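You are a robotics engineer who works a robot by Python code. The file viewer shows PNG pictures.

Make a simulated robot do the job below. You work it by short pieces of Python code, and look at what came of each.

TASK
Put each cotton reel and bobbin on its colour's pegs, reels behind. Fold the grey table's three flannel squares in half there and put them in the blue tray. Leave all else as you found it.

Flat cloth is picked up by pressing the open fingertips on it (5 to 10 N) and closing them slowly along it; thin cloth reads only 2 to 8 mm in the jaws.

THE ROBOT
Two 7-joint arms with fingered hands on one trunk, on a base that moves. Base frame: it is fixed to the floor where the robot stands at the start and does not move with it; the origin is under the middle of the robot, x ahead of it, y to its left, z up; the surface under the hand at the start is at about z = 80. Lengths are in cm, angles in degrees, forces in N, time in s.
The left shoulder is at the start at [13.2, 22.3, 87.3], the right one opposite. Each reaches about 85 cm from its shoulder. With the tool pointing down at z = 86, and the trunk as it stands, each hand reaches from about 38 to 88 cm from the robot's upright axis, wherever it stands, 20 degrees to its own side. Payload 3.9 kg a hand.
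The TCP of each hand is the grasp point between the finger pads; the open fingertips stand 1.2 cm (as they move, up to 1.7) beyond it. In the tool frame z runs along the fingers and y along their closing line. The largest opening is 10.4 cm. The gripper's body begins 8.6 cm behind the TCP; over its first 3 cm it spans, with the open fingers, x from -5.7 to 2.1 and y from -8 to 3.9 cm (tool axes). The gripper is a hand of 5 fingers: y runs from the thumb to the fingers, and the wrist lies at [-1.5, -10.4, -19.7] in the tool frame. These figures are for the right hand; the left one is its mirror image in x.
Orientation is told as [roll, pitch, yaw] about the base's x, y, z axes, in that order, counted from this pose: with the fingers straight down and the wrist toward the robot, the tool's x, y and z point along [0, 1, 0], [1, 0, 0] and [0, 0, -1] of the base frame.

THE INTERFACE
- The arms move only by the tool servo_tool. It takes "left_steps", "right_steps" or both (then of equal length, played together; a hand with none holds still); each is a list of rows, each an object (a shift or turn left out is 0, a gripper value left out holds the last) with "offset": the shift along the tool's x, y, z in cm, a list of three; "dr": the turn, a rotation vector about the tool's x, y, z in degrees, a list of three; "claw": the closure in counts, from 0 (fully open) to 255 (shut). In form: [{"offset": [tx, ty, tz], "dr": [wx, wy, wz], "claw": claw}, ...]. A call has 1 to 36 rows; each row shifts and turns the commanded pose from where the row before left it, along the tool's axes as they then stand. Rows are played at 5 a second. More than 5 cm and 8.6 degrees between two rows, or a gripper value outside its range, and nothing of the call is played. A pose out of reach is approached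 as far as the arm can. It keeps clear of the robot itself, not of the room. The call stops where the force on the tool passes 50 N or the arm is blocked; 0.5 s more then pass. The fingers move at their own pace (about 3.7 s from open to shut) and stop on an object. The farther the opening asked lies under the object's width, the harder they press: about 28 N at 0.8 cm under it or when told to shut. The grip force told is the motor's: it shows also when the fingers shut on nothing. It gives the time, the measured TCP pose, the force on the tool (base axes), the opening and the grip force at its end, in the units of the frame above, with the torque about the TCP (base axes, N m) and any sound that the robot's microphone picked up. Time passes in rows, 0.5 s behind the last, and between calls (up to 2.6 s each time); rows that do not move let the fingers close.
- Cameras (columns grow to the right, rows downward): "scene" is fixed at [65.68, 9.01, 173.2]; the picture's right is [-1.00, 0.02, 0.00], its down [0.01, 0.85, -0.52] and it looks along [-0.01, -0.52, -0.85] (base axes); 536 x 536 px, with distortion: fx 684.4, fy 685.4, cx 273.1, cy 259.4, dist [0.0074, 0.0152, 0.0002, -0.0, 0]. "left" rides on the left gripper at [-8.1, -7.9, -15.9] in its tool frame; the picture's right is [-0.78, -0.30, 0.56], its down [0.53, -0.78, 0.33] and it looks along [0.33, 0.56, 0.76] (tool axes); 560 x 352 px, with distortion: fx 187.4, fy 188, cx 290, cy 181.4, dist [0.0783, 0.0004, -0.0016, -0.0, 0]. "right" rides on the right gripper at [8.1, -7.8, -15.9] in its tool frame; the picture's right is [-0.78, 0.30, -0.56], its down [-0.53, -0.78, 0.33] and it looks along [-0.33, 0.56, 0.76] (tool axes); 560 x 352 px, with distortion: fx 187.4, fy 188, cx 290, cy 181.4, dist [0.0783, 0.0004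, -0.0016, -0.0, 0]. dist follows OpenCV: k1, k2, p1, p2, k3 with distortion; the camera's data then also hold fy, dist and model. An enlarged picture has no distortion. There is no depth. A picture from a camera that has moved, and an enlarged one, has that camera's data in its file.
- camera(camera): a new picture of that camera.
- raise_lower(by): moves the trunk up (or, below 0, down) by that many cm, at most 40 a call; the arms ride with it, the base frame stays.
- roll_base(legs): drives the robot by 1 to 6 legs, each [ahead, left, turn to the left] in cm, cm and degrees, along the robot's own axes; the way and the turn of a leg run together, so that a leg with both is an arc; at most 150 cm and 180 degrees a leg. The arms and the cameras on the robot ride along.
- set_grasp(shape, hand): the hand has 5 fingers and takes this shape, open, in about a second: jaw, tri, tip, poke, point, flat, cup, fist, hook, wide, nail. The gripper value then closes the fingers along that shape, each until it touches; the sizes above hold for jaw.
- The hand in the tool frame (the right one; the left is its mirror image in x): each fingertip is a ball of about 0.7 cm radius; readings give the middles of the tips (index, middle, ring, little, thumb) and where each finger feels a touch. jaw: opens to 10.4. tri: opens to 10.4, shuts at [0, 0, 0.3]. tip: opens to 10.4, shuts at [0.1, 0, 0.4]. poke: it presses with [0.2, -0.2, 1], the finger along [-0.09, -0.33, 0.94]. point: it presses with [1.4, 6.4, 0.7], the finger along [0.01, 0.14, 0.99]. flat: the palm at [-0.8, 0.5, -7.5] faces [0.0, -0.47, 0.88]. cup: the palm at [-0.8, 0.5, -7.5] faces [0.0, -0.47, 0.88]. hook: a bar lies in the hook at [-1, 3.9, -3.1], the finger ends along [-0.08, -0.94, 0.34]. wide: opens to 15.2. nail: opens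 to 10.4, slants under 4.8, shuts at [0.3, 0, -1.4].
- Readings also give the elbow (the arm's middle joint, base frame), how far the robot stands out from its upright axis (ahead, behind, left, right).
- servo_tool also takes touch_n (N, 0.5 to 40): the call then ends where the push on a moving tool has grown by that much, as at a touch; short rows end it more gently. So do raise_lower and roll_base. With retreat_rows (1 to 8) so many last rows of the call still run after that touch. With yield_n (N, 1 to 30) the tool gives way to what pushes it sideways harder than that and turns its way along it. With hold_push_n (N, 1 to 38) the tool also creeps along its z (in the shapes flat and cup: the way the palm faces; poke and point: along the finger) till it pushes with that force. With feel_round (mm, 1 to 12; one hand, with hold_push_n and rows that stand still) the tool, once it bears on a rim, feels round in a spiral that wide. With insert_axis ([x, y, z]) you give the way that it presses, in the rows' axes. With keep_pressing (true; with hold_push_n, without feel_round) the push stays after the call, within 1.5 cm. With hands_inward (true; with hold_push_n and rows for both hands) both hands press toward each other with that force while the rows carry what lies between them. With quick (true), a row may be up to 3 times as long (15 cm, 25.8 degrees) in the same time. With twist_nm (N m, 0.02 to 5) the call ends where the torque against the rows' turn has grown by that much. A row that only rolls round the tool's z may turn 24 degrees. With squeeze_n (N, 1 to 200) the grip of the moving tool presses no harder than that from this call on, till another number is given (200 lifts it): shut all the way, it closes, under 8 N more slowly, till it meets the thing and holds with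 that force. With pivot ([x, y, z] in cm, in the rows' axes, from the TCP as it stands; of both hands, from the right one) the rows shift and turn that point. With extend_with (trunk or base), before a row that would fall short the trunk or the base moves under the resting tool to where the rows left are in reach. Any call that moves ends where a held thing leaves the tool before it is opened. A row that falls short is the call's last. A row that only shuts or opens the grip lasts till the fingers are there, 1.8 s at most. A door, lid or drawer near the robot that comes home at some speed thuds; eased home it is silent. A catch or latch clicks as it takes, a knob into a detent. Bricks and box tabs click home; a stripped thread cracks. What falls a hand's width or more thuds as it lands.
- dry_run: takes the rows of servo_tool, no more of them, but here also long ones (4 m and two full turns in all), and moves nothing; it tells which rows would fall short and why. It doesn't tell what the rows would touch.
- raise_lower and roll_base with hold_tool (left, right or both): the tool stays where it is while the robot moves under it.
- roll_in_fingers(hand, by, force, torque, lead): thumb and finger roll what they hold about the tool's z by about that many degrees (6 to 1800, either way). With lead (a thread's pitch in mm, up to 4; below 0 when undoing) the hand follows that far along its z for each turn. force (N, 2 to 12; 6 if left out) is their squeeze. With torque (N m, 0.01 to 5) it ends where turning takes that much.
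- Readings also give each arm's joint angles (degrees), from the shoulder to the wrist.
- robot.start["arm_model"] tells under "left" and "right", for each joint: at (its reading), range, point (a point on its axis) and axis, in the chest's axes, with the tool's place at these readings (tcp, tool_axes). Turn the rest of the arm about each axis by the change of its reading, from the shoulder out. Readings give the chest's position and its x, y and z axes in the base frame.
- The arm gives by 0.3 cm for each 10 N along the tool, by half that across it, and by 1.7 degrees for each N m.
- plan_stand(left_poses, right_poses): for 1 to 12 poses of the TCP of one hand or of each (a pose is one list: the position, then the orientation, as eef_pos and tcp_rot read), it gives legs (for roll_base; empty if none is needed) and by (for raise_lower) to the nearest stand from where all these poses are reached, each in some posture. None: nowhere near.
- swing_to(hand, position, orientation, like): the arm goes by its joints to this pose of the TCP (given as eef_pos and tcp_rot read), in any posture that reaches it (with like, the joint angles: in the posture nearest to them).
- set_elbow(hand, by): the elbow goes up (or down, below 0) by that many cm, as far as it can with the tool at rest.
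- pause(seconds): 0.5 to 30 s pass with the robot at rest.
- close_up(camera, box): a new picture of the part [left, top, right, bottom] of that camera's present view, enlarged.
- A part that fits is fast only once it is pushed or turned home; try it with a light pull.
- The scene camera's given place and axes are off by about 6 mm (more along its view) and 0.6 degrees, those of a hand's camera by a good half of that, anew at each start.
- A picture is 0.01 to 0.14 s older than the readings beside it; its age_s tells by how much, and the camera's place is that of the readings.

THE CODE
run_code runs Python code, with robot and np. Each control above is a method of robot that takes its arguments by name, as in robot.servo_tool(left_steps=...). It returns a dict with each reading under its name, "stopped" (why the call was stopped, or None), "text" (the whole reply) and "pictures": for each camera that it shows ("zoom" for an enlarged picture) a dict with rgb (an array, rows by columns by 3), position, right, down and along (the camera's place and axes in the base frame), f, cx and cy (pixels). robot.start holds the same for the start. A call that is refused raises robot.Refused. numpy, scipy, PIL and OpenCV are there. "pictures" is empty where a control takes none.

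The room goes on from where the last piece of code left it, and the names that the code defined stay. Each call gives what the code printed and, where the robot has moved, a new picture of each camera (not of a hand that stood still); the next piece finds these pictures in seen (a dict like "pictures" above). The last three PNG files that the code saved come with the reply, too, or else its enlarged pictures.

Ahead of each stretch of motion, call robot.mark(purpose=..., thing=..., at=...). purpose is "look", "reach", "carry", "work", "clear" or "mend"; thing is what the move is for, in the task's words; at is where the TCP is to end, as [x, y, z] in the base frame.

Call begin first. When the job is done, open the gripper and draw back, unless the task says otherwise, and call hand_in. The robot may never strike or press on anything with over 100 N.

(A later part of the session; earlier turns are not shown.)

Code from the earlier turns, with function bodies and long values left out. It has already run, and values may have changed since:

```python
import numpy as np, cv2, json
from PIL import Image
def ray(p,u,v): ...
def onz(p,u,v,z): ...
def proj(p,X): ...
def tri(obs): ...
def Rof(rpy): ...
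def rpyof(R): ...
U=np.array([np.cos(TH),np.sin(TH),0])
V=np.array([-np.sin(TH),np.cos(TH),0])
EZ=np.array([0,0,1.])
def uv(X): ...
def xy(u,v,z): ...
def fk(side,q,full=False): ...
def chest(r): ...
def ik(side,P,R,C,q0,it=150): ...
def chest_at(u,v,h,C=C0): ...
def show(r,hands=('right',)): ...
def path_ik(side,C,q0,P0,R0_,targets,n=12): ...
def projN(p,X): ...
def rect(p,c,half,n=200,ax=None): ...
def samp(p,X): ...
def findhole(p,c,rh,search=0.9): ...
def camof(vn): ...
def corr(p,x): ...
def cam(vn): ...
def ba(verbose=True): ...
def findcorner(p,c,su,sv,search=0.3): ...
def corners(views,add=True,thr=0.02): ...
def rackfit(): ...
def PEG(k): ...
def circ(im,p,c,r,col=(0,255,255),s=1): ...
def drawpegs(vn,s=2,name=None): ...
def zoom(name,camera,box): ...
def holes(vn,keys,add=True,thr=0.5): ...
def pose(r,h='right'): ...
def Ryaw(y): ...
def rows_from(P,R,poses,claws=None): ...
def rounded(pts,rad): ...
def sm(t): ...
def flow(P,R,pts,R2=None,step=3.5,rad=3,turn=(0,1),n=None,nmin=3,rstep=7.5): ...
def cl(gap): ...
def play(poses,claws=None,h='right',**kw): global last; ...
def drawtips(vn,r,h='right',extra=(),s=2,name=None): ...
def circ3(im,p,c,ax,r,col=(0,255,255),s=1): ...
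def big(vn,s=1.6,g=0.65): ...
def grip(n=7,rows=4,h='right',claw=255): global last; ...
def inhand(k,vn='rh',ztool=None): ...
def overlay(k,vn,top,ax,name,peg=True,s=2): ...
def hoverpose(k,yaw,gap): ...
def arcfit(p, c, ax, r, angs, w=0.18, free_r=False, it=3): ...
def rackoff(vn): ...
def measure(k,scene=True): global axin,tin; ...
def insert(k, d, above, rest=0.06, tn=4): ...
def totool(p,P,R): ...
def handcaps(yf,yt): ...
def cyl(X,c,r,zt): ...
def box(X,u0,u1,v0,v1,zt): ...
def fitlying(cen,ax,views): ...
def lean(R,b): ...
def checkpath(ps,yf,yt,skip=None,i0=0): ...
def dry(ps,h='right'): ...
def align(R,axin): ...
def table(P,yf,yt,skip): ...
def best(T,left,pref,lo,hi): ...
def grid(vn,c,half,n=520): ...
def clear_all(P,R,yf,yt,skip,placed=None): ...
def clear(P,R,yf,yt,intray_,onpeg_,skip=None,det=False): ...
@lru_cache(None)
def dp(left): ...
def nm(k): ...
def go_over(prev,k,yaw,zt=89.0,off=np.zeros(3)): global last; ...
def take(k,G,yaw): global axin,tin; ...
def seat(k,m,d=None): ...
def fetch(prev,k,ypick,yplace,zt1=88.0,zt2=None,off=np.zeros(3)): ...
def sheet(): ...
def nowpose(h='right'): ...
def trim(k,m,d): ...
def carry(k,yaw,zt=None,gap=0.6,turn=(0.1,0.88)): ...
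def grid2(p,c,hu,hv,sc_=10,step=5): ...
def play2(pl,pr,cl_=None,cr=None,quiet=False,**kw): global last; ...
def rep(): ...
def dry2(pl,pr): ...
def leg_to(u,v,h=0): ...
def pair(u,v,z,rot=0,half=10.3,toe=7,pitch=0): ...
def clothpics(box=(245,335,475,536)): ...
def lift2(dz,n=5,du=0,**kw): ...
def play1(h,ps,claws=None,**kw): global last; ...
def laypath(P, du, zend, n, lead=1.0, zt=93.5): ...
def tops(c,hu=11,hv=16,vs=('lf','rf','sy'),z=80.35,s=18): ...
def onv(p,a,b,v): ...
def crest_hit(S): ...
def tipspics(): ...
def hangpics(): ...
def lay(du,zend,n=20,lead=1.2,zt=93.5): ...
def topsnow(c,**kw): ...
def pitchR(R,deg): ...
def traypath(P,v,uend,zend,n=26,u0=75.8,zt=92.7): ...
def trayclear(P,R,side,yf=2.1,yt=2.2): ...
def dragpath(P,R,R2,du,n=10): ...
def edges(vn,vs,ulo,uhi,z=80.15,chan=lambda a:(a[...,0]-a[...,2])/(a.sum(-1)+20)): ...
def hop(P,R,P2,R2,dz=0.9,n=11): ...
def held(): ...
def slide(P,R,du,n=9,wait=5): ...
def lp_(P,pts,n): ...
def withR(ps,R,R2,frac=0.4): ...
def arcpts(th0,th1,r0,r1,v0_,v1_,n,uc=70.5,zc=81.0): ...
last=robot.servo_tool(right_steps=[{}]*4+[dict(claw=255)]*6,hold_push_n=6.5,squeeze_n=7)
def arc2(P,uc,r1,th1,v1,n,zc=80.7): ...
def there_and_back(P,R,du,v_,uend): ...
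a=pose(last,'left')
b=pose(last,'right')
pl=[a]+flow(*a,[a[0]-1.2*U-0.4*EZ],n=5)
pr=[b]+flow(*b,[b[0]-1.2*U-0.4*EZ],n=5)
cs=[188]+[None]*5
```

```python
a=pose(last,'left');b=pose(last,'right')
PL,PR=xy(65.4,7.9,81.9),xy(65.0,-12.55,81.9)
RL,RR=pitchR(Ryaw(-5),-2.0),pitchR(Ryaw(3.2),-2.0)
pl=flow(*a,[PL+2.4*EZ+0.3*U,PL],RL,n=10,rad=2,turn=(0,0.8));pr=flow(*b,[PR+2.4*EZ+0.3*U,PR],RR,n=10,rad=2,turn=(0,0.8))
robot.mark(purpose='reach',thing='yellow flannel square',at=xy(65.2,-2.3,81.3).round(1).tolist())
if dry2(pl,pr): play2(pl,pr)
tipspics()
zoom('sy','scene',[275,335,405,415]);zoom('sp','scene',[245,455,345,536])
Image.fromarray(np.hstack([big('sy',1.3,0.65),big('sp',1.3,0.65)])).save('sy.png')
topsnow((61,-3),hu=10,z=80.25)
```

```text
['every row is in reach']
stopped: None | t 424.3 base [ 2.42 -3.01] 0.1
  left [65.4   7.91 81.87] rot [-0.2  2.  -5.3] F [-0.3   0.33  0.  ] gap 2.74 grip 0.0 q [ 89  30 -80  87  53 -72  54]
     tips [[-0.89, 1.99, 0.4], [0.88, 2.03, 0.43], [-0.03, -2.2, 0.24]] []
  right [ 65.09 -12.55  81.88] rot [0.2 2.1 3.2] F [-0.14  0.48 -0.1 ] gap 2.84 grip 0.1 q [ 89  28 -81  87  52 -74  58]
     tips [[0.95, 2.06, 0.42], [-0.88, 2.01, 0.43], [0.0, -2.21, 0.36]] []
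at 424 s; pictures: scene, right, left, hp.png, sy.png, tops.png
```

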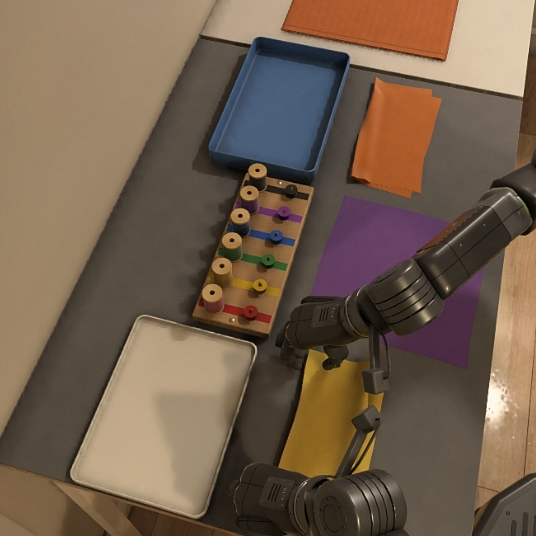

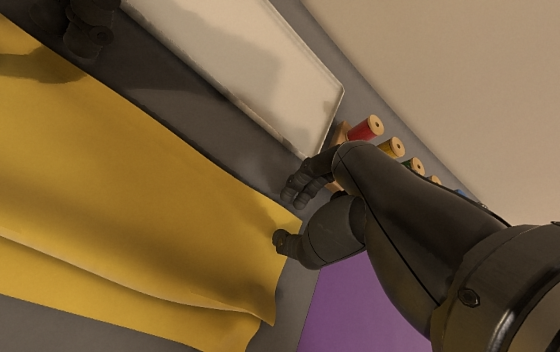

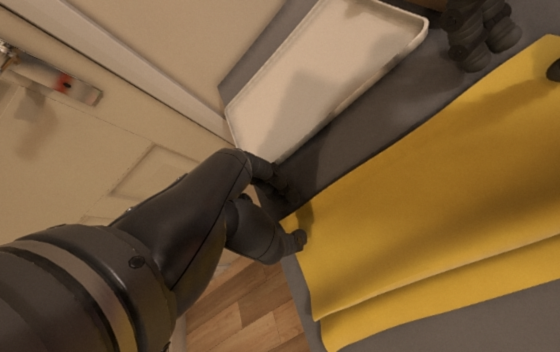

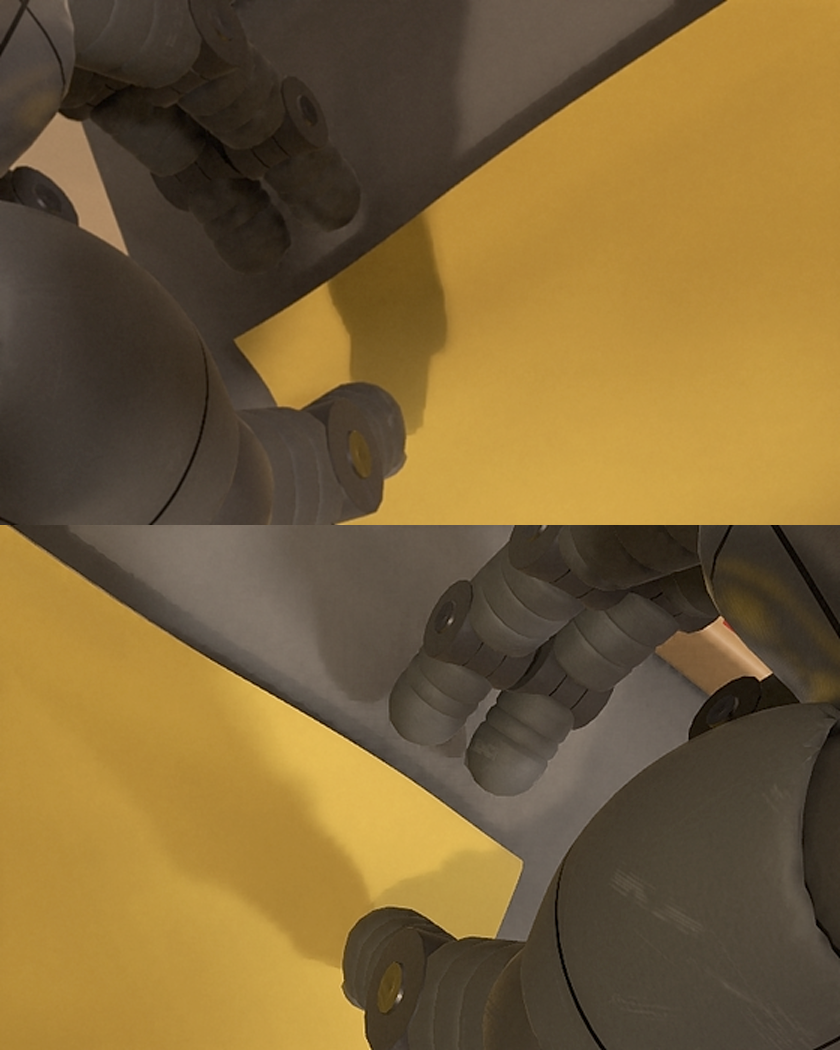

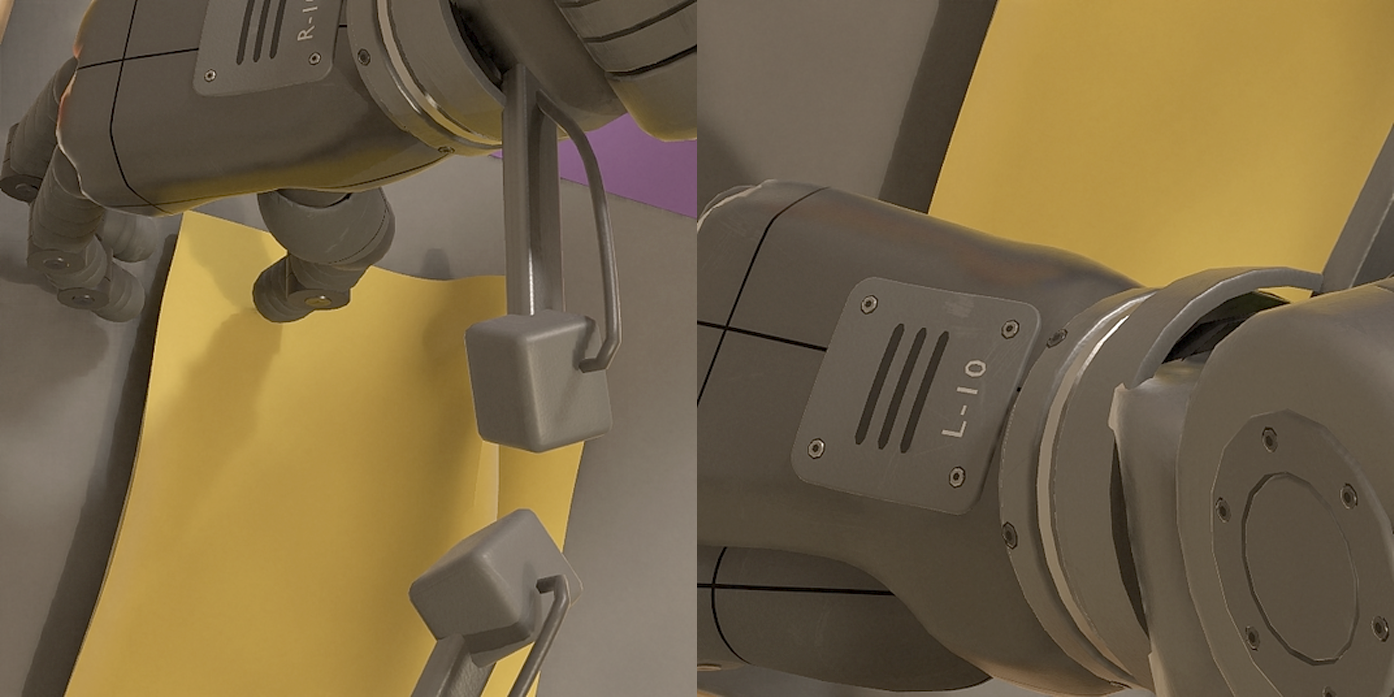

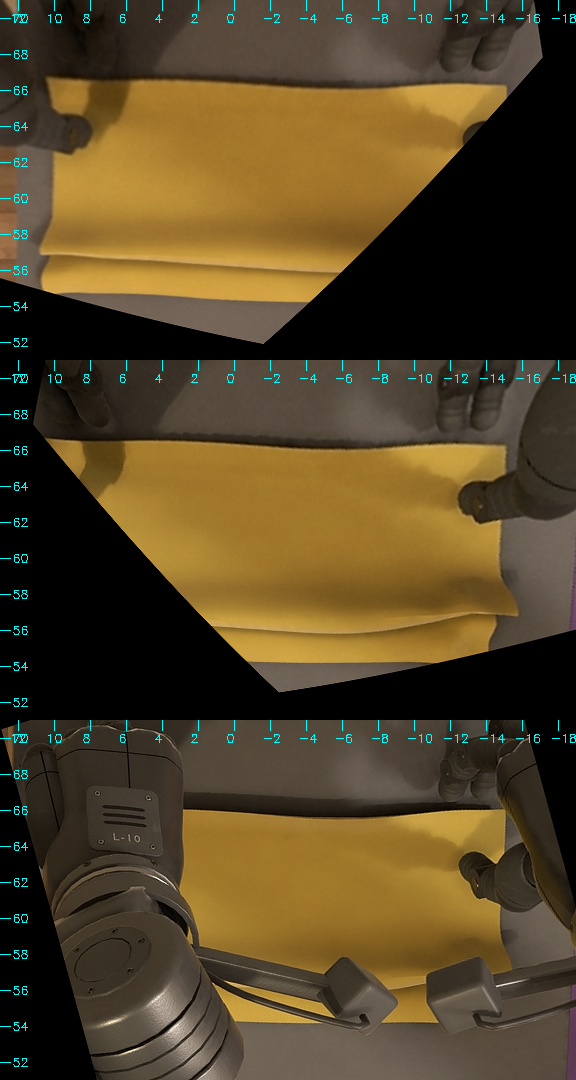

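```python
rows=[dict(offset=[0,0,0.25]),dict(offset=[0,0,0.15])]+[{}]*3+[dict(claw=255)]*6
last=robot.servo_tool(left_steps=rows,right_steps=rows,hold_push_n=5,squeeze_n=7);rep()
zoom('lp','left',[250,165,370,253]);zoom('rp','right',[225,165,345,253]);h0=np.vstack([big('lp',1.2,0.8),big('rp',1.2,0.8)])
robot.mark(purpose='carry',thing='yellow flannel square',at=xy(64,-2.3,85.3).round(1).tolist())
a=pose(last,'left');b=pose(last,'right')
RL,RR=Ryaw(-4.5),Ryaw(4.5)
play2(flow(*a,[a[0]+4*EZ-0.15*V-1.2*U],RL,n=6),flow(*b,[b[0]+4*EZ+0.15*V-1.0*U],RR,n=6));print(held())
zoom('lp','left',[250,165,370,253]);zoom('rp','right',[225,165,345,253]);h1=np.vstack([big('lp',1.2,0.8),big('rp',1.2,0.8)])
Image.fromarray(np.hstack([h0,h1])).save('hp.png')
hangpics()
```

```text
stopped: None | t 428.5 base [ 2.42 -3.01] 0.1
  left [65.35  7.83 81.14] rot [-0.2  1.8 -5.3] F [ 0.54 -0.05  5.3 ] gap 0.0 grip 7.0 q [ 88  30 -80  86  52 -71  54]
     tips [[-0.79, -0.23, 0.21], [0.81, -0.08, 0.38], [-0.01, -1.66, 0.33]] ['left_touch: [-, [1.17, -0.17, 1.15], -, -, -]']
  right [ 65.05 -12.48  81.25] rot [0.3 1.9 3.3] F [-0.48  1.63  4.5 ] gap 0.0 grip 7.2 q [ 88  28 -81  87  51 -73  58]
     tips [[0.84, -0.27, 0.23], [-0.97, -0.05, 0.41], [-0.05, -1.56, 0.28]] []
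stopped: None | t 430.2 base [ 2.42 -3.01] 0.1
  left [64.15  7.75 84.9 ] rot [-0.1  0.3 -4.4] F [-0.18 -0.47 -0.1 ] gap 0.0 grip 7.0 q [ 91  32 -79  92  52 -76  57]
     tips [[-0.79, -0.23, 0.21], [0.81, -0.08, 0.38], [0.04, -1.61, 0.27]] []
  right [ 64.03 -12.41  84.99] rot [-0.4  0.2  4.3] F [-0.22  0.77  0.  ] gap 0.0 grip 7.0 q [ 91  30 -79  92  52 -77  58]
     tips [[0.84, -0.27, 0.23], [-0.77, -0.03, 0.38], [-0.1, -1.45, 0.29]] []
True
at 430 s; pictures: scene, right, left, hp.png, rp.png, lp.png
```

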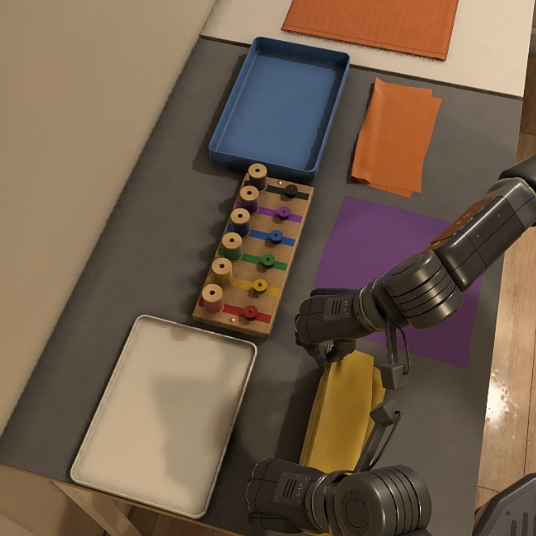

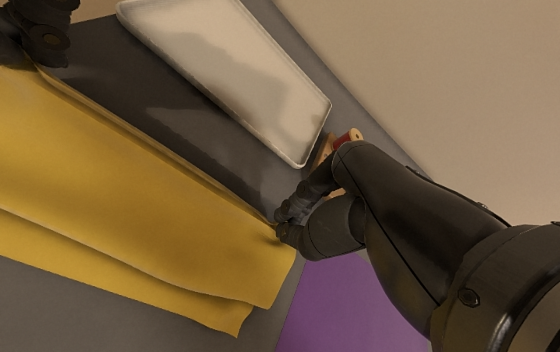

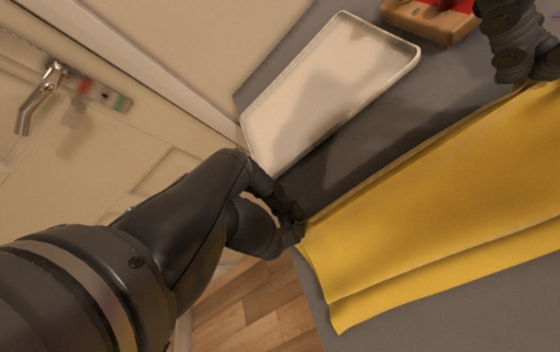

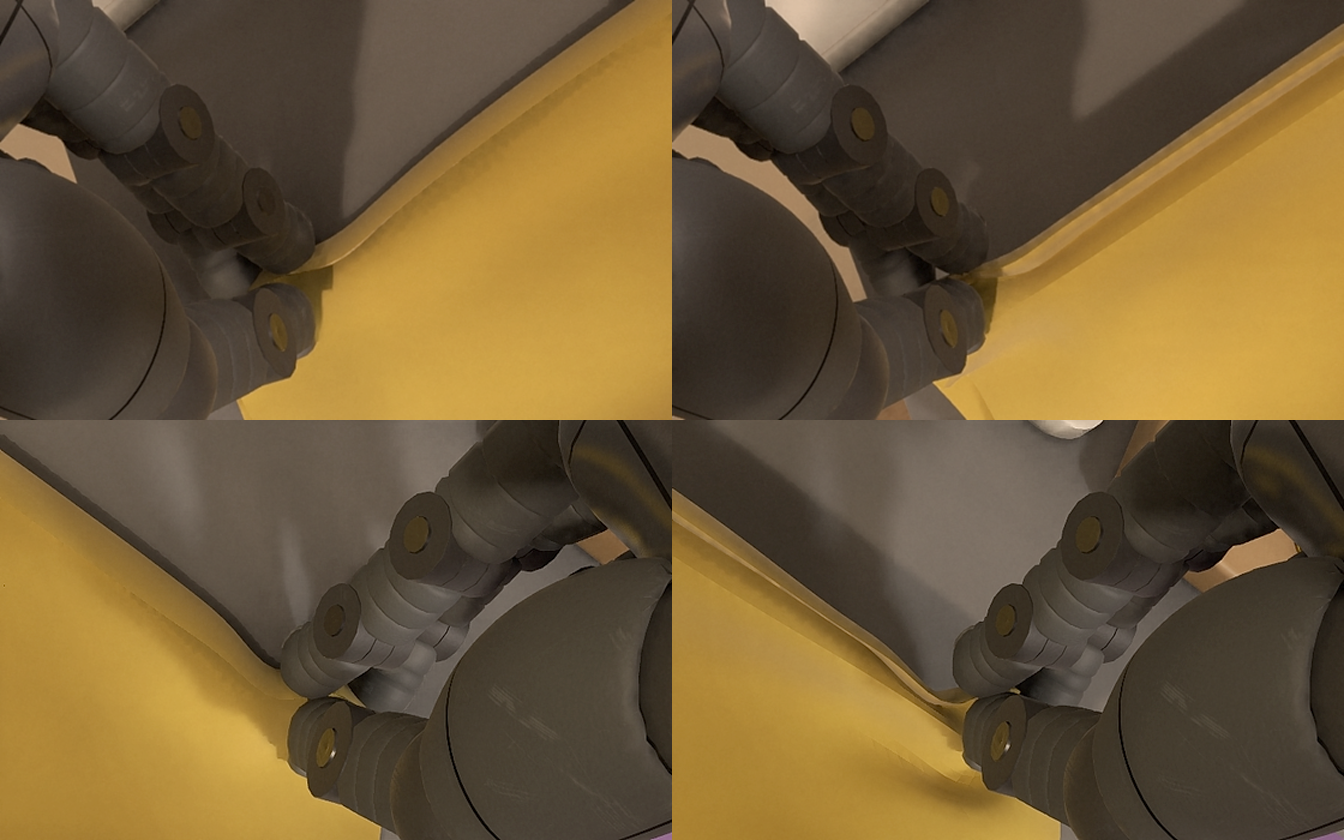

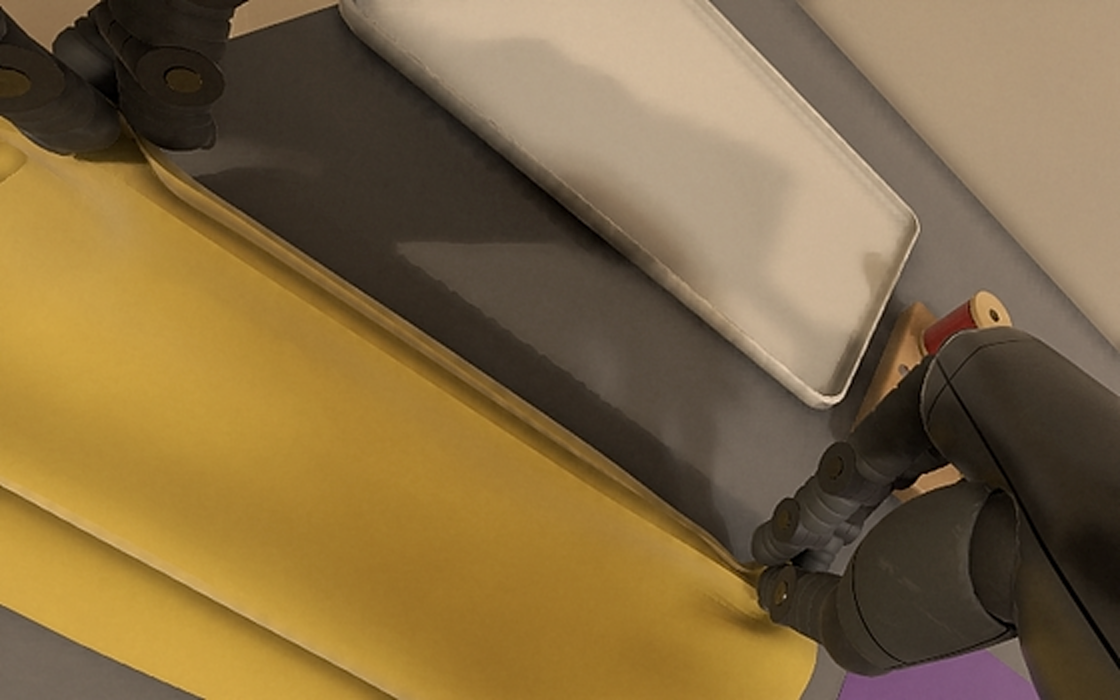

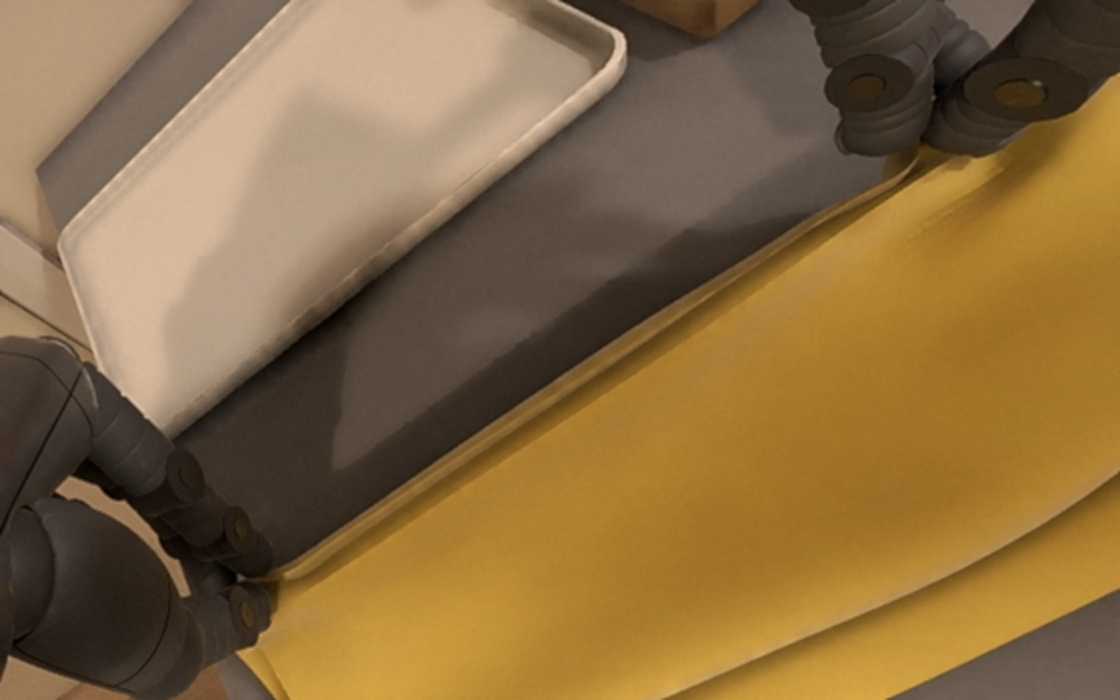

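```python
a=pose(last,'left');b=pose(last,'right')
pl=flow(*a,[xy(59.5,7.75,92),xy(57.5,7.75,98)],RL,n=13,rad=4);pr=flow(*b,[xy(59.4,-12.41,92),xy(57.4,-12.41,98)],RR,n=13,rad=4)
robot.mark(purpose='carry',thing='yellow flannel square',at=xy(68.3,-59.7,98).round(1).tolist())
if dry2(pl,pr): play2(pl,pr)
print(held())
zoom('sp','scene',[290,400,420,536]);Image.fromarray(big('sp',1.6,0.7)).save('sp.png')
if held():
    last=robot.roll_base(legs=[leg_to(13.2,-60.4,0)]);rep();print(held())
hangpics()
```

```text
['every row is in reach']
stopped: None | t 433.2 base [ 2.42 -3.01] 0.1
  left [57.49  7.7  98.02] rot [-0.1  0.3 -4.4] F [-0.07 -0.12 -0.1 ] gap 0.0 grip 7.1 q [103  34 -71 104  64 -92  60]
     tips [[-0.79, -0.23, 0.21], [0.81, -0.08, 0.38], [0.04, -1.61, 0.27]] []
  right [ 57.37 -12.42  97.92] rot [0.  0.  4.5] F [-0.07  0.6  -0.1 ] gap 0.0 grip 7.2 q [102  32 -71 104  64 -93  62]
     tips [[0.84, -0.27, 0.23], [-0.77, -0.03, 0.38], [-0.1, -1.45, 0.29]] []
True
stopped: None | t 437.4 base [ 13.56 -61.19] 0.7
  left [ 68.62 -49.66  97.98] rot [ 0.  -0.1 -3.8] F [-0.01 -0.32 -0.3 ] gap 0.0 grip 6.8 q [102  35 -71 104  64 -92  60]
     tips [[-0.89, -0.19, 0.36], [0.81, -0.08, 0.38], [-0.03, -1.52, 0.32]] []
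  right [ 68.77 -69.83  97.93] rot [0.  0.  5.2] F [ 0.04  0.95 -0.1 ] gap 0.0 grip 7.3 q [102  32 -71 104  64 -93  62]
     tips [[0.84, -0.27, 0.23], [-0.77, -0.03, 0.38], [-0.1, -1.45, 0.29]] []
True
at 437 s; pictures: scene, right, left, sp.png, rp.png, lp.png
```

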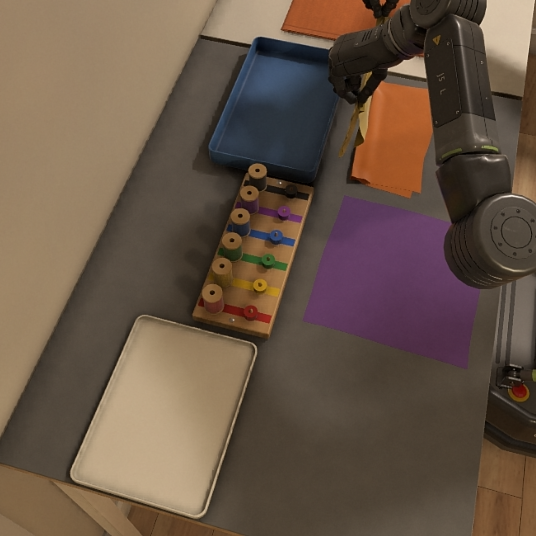

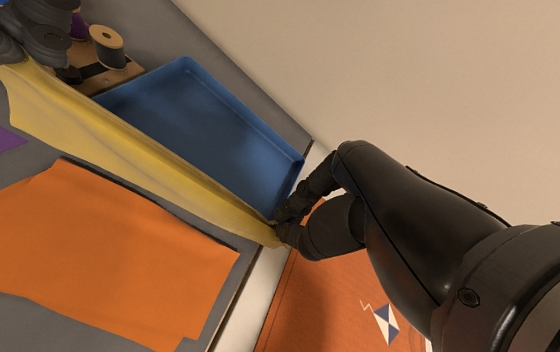

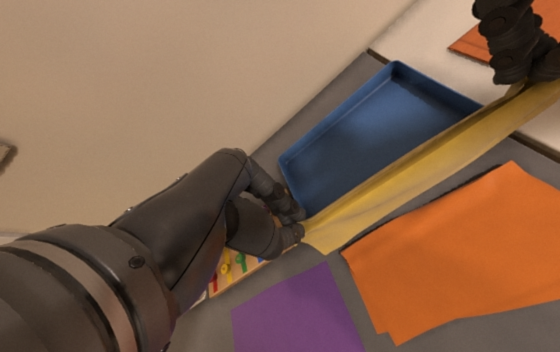

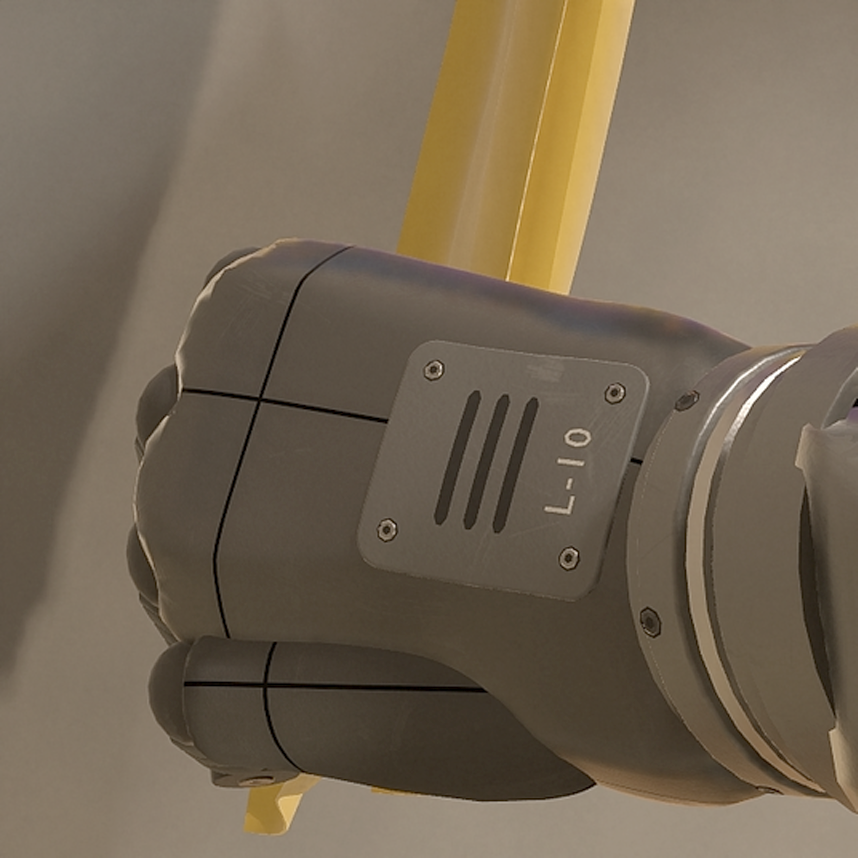

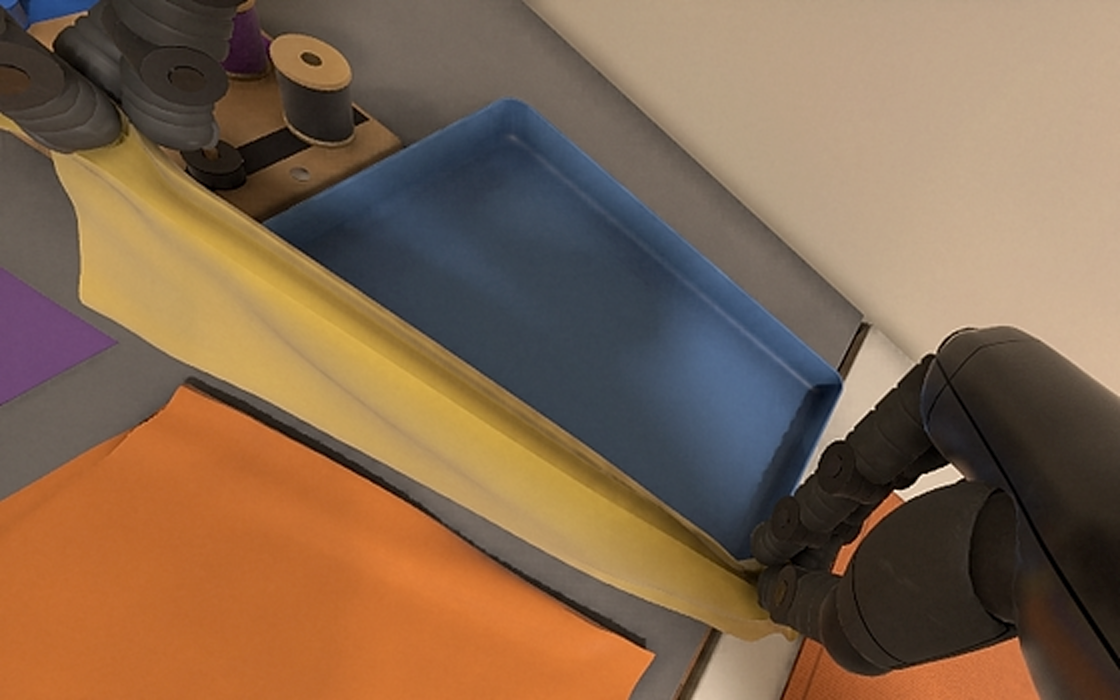

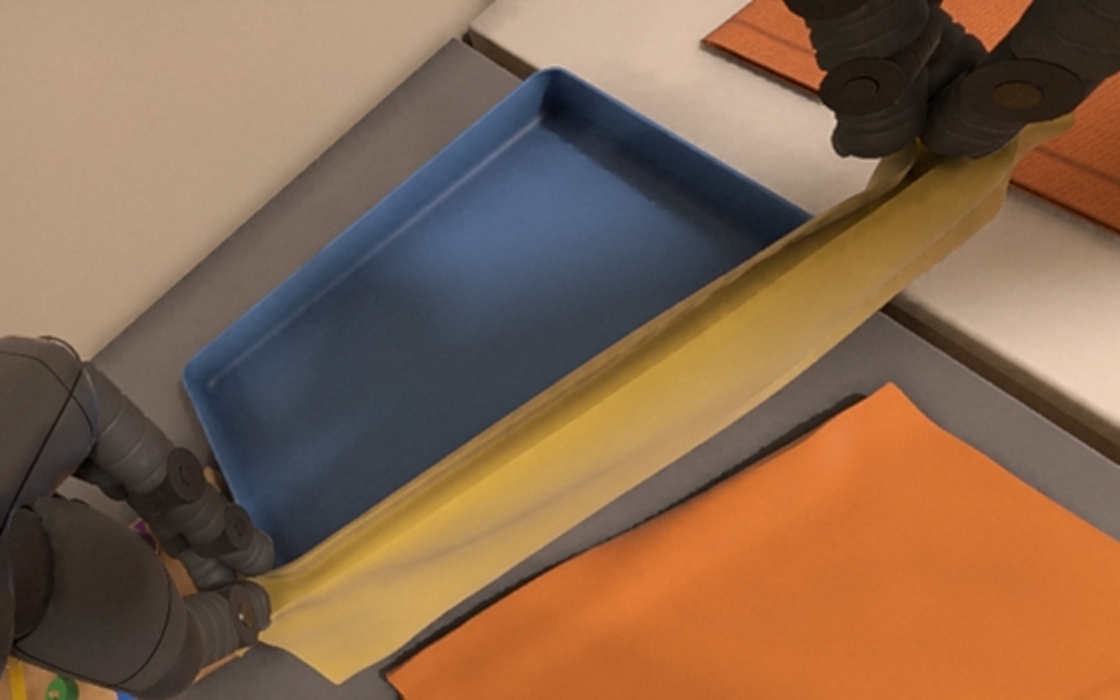

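```python
zoom('sy','scene',[315,85,395,165]);Image.fromarray(big('sy',1.8,0.65)).save('sy.png')
print(uv(tri([(cam('rp'),82/2,301/2),(cam('lp'),337/2,683/2)])[0]))
```

```text
[ 65.6  -48.31  90.04]
at 437 s; pictures: sy.png
```

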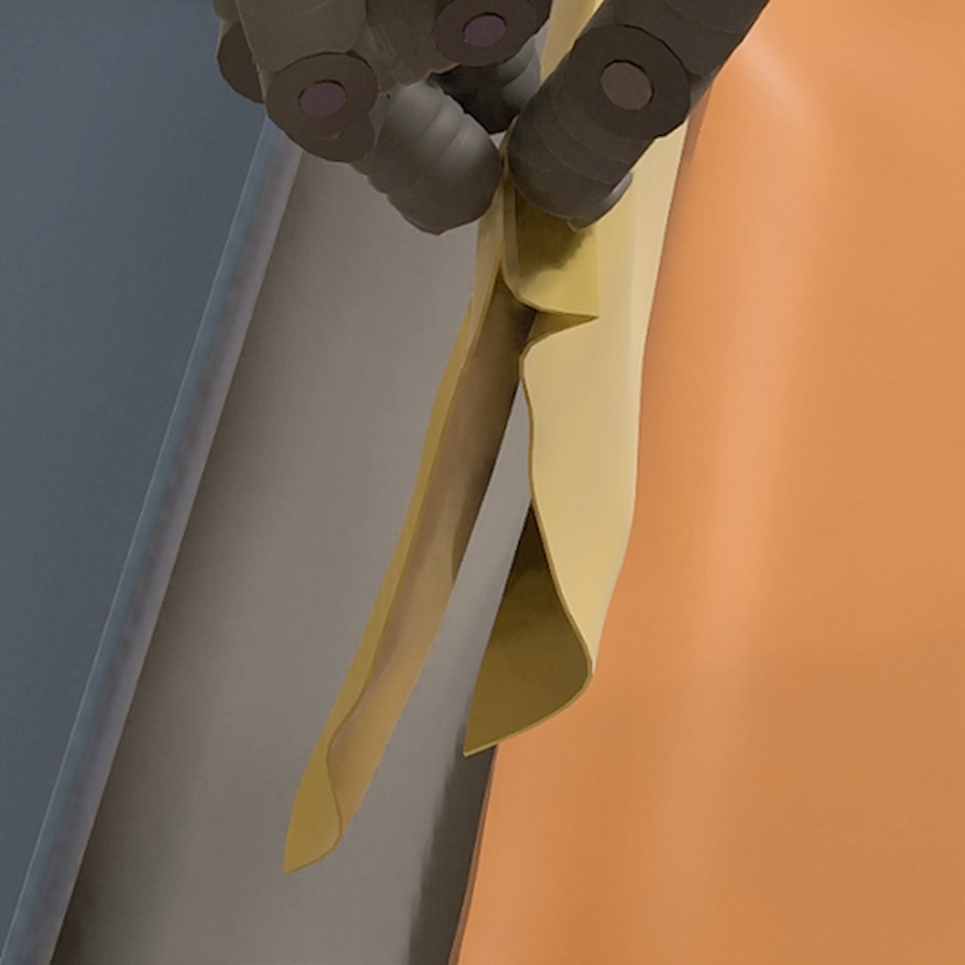

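```python
a=pose(last,'left');b=pose(last,'right')
RL,RR=Ryaw(-4.5),Ryaw(4.5)
def combpath(P,v_,uend,zend,n=26): return lp_(P,[xy(72,v_,95.2),xy(78,v_,90.3),xy(uend-2.6,v_,zend+2.4),xy(uend,v_,zend)],n)
for ue_,ze_ in [(86.3,82.5),(86.7,82.7),(87.0,83.0)]:
    print(ue_,ze_,[trayclear(xy(ue_,v_,ze_),R_,s_,yf,yt) for v_,R_,s_ in ((-49.65,RL,'left'),(-69.8,RR,'right')) for yf,yt in ((0,1.5),(1.7,1.9))])
pl=withR(combpath(a[0],-49.65,86.8,82.7),a[1],RL);pr=withR(combpath(b[0],-69.8,86.8,82.7),b[1],RR)
print(min(trayclear(p,r_,'left',0,1.6) for p,r_ in pl),min(trayclear(p,r_,'right',0,1.6) for p,r_ in pr))
robot.mark(purpose='carry',thing='yellow flannel square',at=xy(86.8,-59.7,82.7).round(1).tolist())
if dry2(pl,pr): play2(pl,pr)
print(held())
topsnow((82,-59.7),hu=11,z=80.6)
zoom('sy','scene',[215,100,335,190]);Image.fromarray(big('sy',1.8,0.65)).save('sy.png')
Image.fromarray(np.vstack([big('rf',1.7,0.8),big('lf',1.7,0.8)])).save('hp.png')
```

```text
86.3 82.5 [0.9, 0.24, 0.9, 0.24]
86.7 82.7 [0.71, 0.02, 0.71, 0.02]
87.0 83.0 [0.68, -0.08, 0.68, -0.08]
0.64 0.64
['every row is in reach']
stopped: None | t 443.1 base [ 13.56 -61.19] 0.7
  left [ 86.81 -49.68  82.72] rot [-0.1  0.  -4.3] F [-0.15  0.16 -0.1 ] gap 0.0 grip 7.2 q [ 91  16 -76  54  56 -63  36]
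     tips [[-0.89, -0.19, 0.36], [0.81, -0.08, 0.38], [-0.03, -1.52, 0.32]] []
  right [ 86.82 -69.7   82.7 ] rot [ 0.1 -0.1  4.7] F [-0.21  0.36  0.1 ] gap 0.0 grip 6.6 q [ 91  15 -76  55  54 -64  39]
     tips [[0.84, -0.27, 0.23], [-0.77, -0.03, 0.38], [-0.12, -1.33, 0.34]] []
True
at 443 s; pictures: scene, right, left, tops.png, sy.png, hp.png
```

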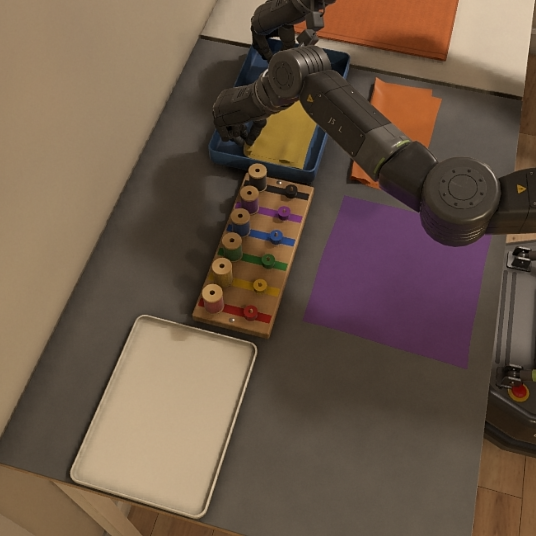

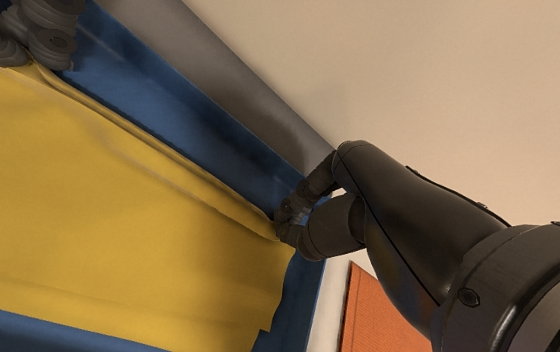

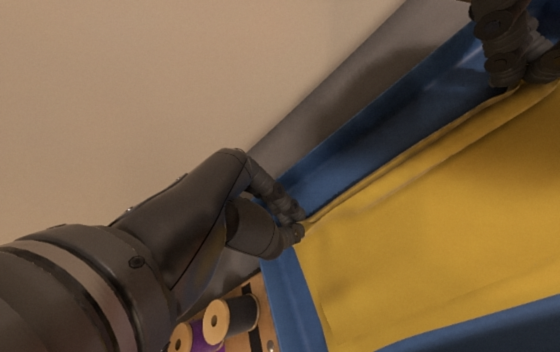

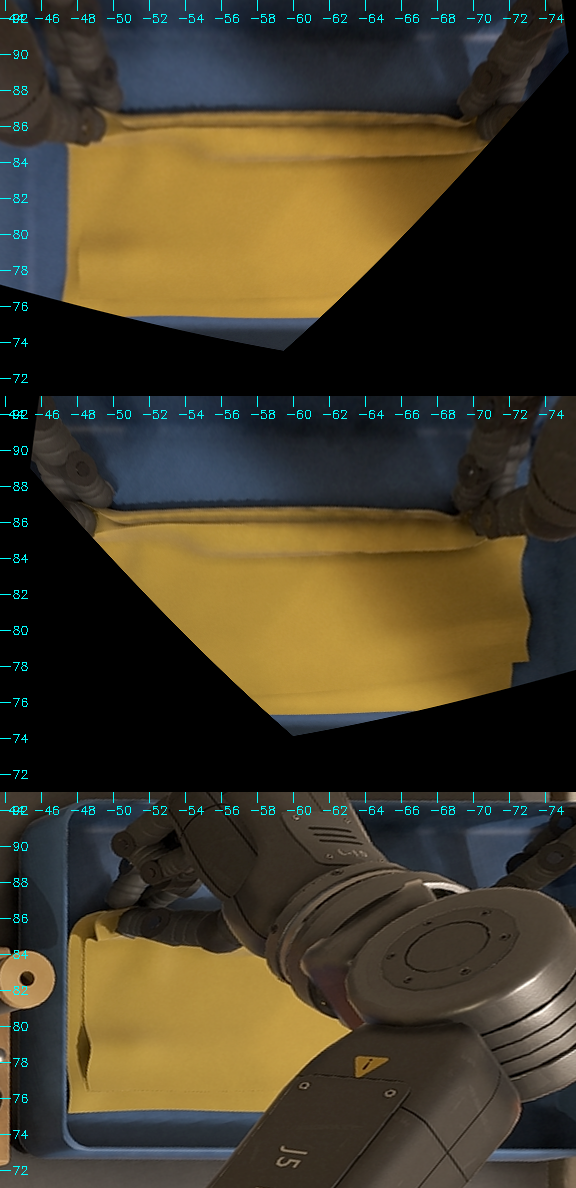

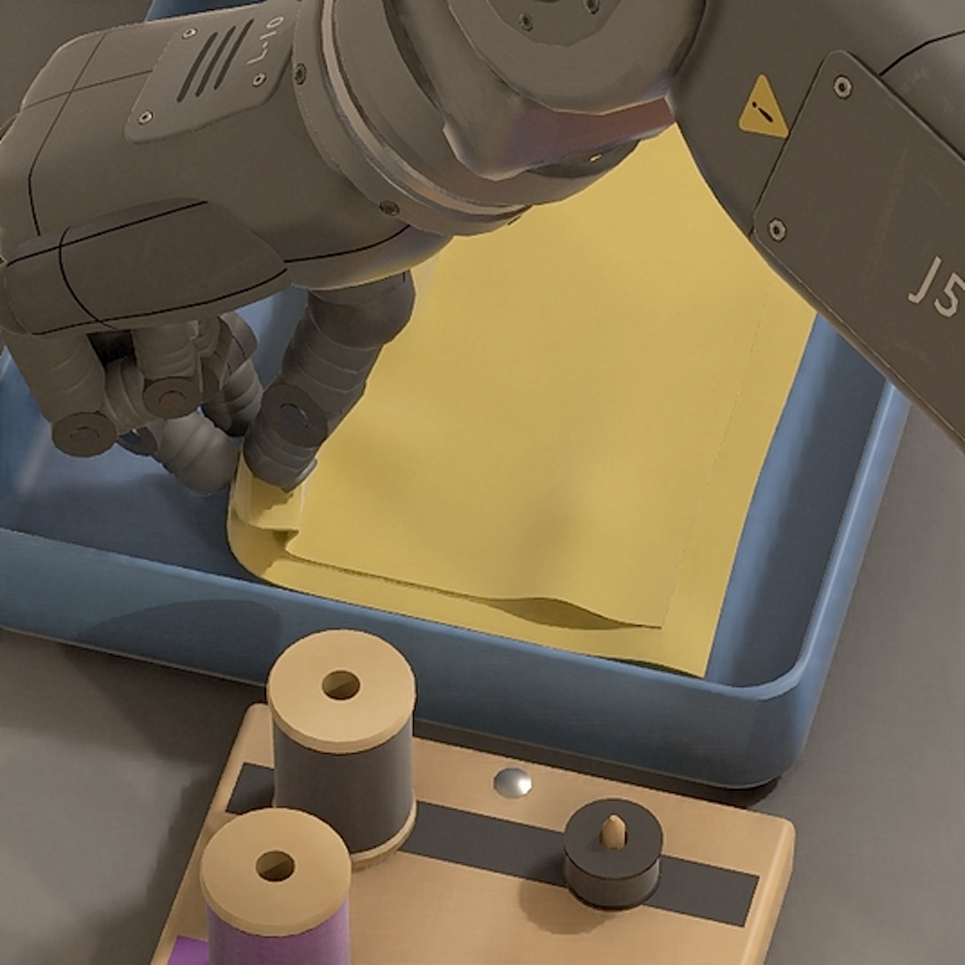

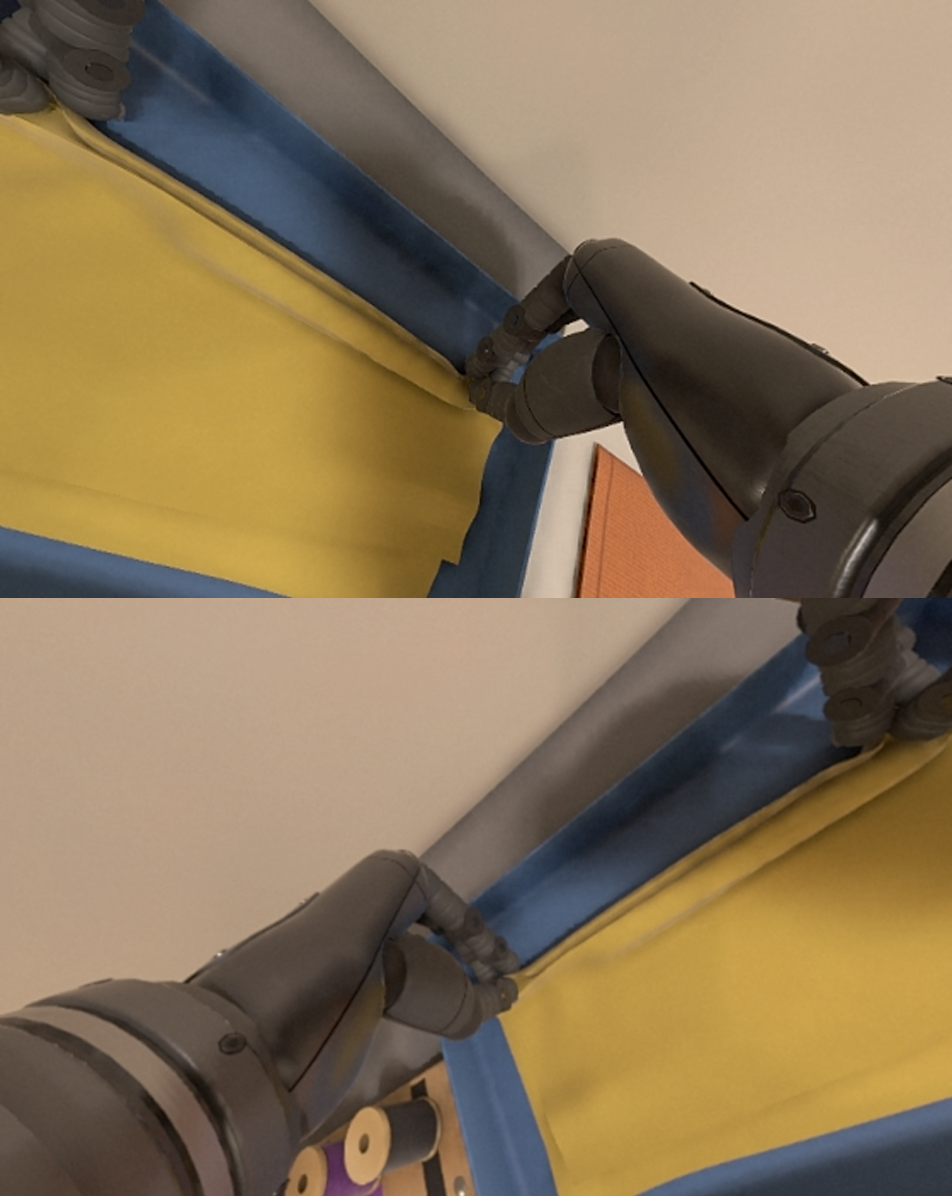

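```python
a=pose(last,'left');b=pose(last,'right')
robot.mark(purpose='clear',thing='yellow flannel square',at=xy(84.5,-59.7,88).round(1).tolist())
def up_out(P,R): return [(P+(0.1*EZ-0.08*U)*i,R) for i in range(1,4)]+flow(P+0.3*EZ-0.24*U,R,[P+3.5*EZ-0.4*U,P+5.3*EZ-2.5*U],n=6,rad=2)
cs=[212]+[None]*5+[190]+[None]*2
play2(up_out(*a),up_out(*b),cs,cs)
topsnow((82,-59.7),hu=11,z=80.6)
zoom('sy','scene',[215,100,335,190]);Image.fromarray(big('sy',1.8,0.65)).save('sy.png')
Image.fromarray(np.vstack([big('rf',1.7,0.8),big('lf',1.7,0.8)])).save('hp.png')
```

```text
stopped: None | t 445.3 base [ 13.56 -61.19] 0.7
  left [ 84.28 -49.61  88.01] rot [-0.1  0.  -4.3] F [-0.07  0.6  -0.2 ] gap 2.57 grip 0.1 q [ 95  20 -76  64  57 -70  40]
     tips [[-0.85, 2.05, 0.44], [0.68, 1.98, 0.38], [0.05, -2.09, 0.26]] []
  right [ 84.36 -69.7   88.01] rot [ 0.  -0.2  4.7] F [-0.21  0.36  0.2 ] gap 2.67 grip 0.1 q [ 95  19 -76  65  56 -71  43]
     tips [[0.86, 1.96, 0.38], [-0.72, 2.12, 0.39], [-0.05, -2.03, 0.28]] []
at 445 s; pictures: scene, right, left, tops.png, sy.png, hp.png
```

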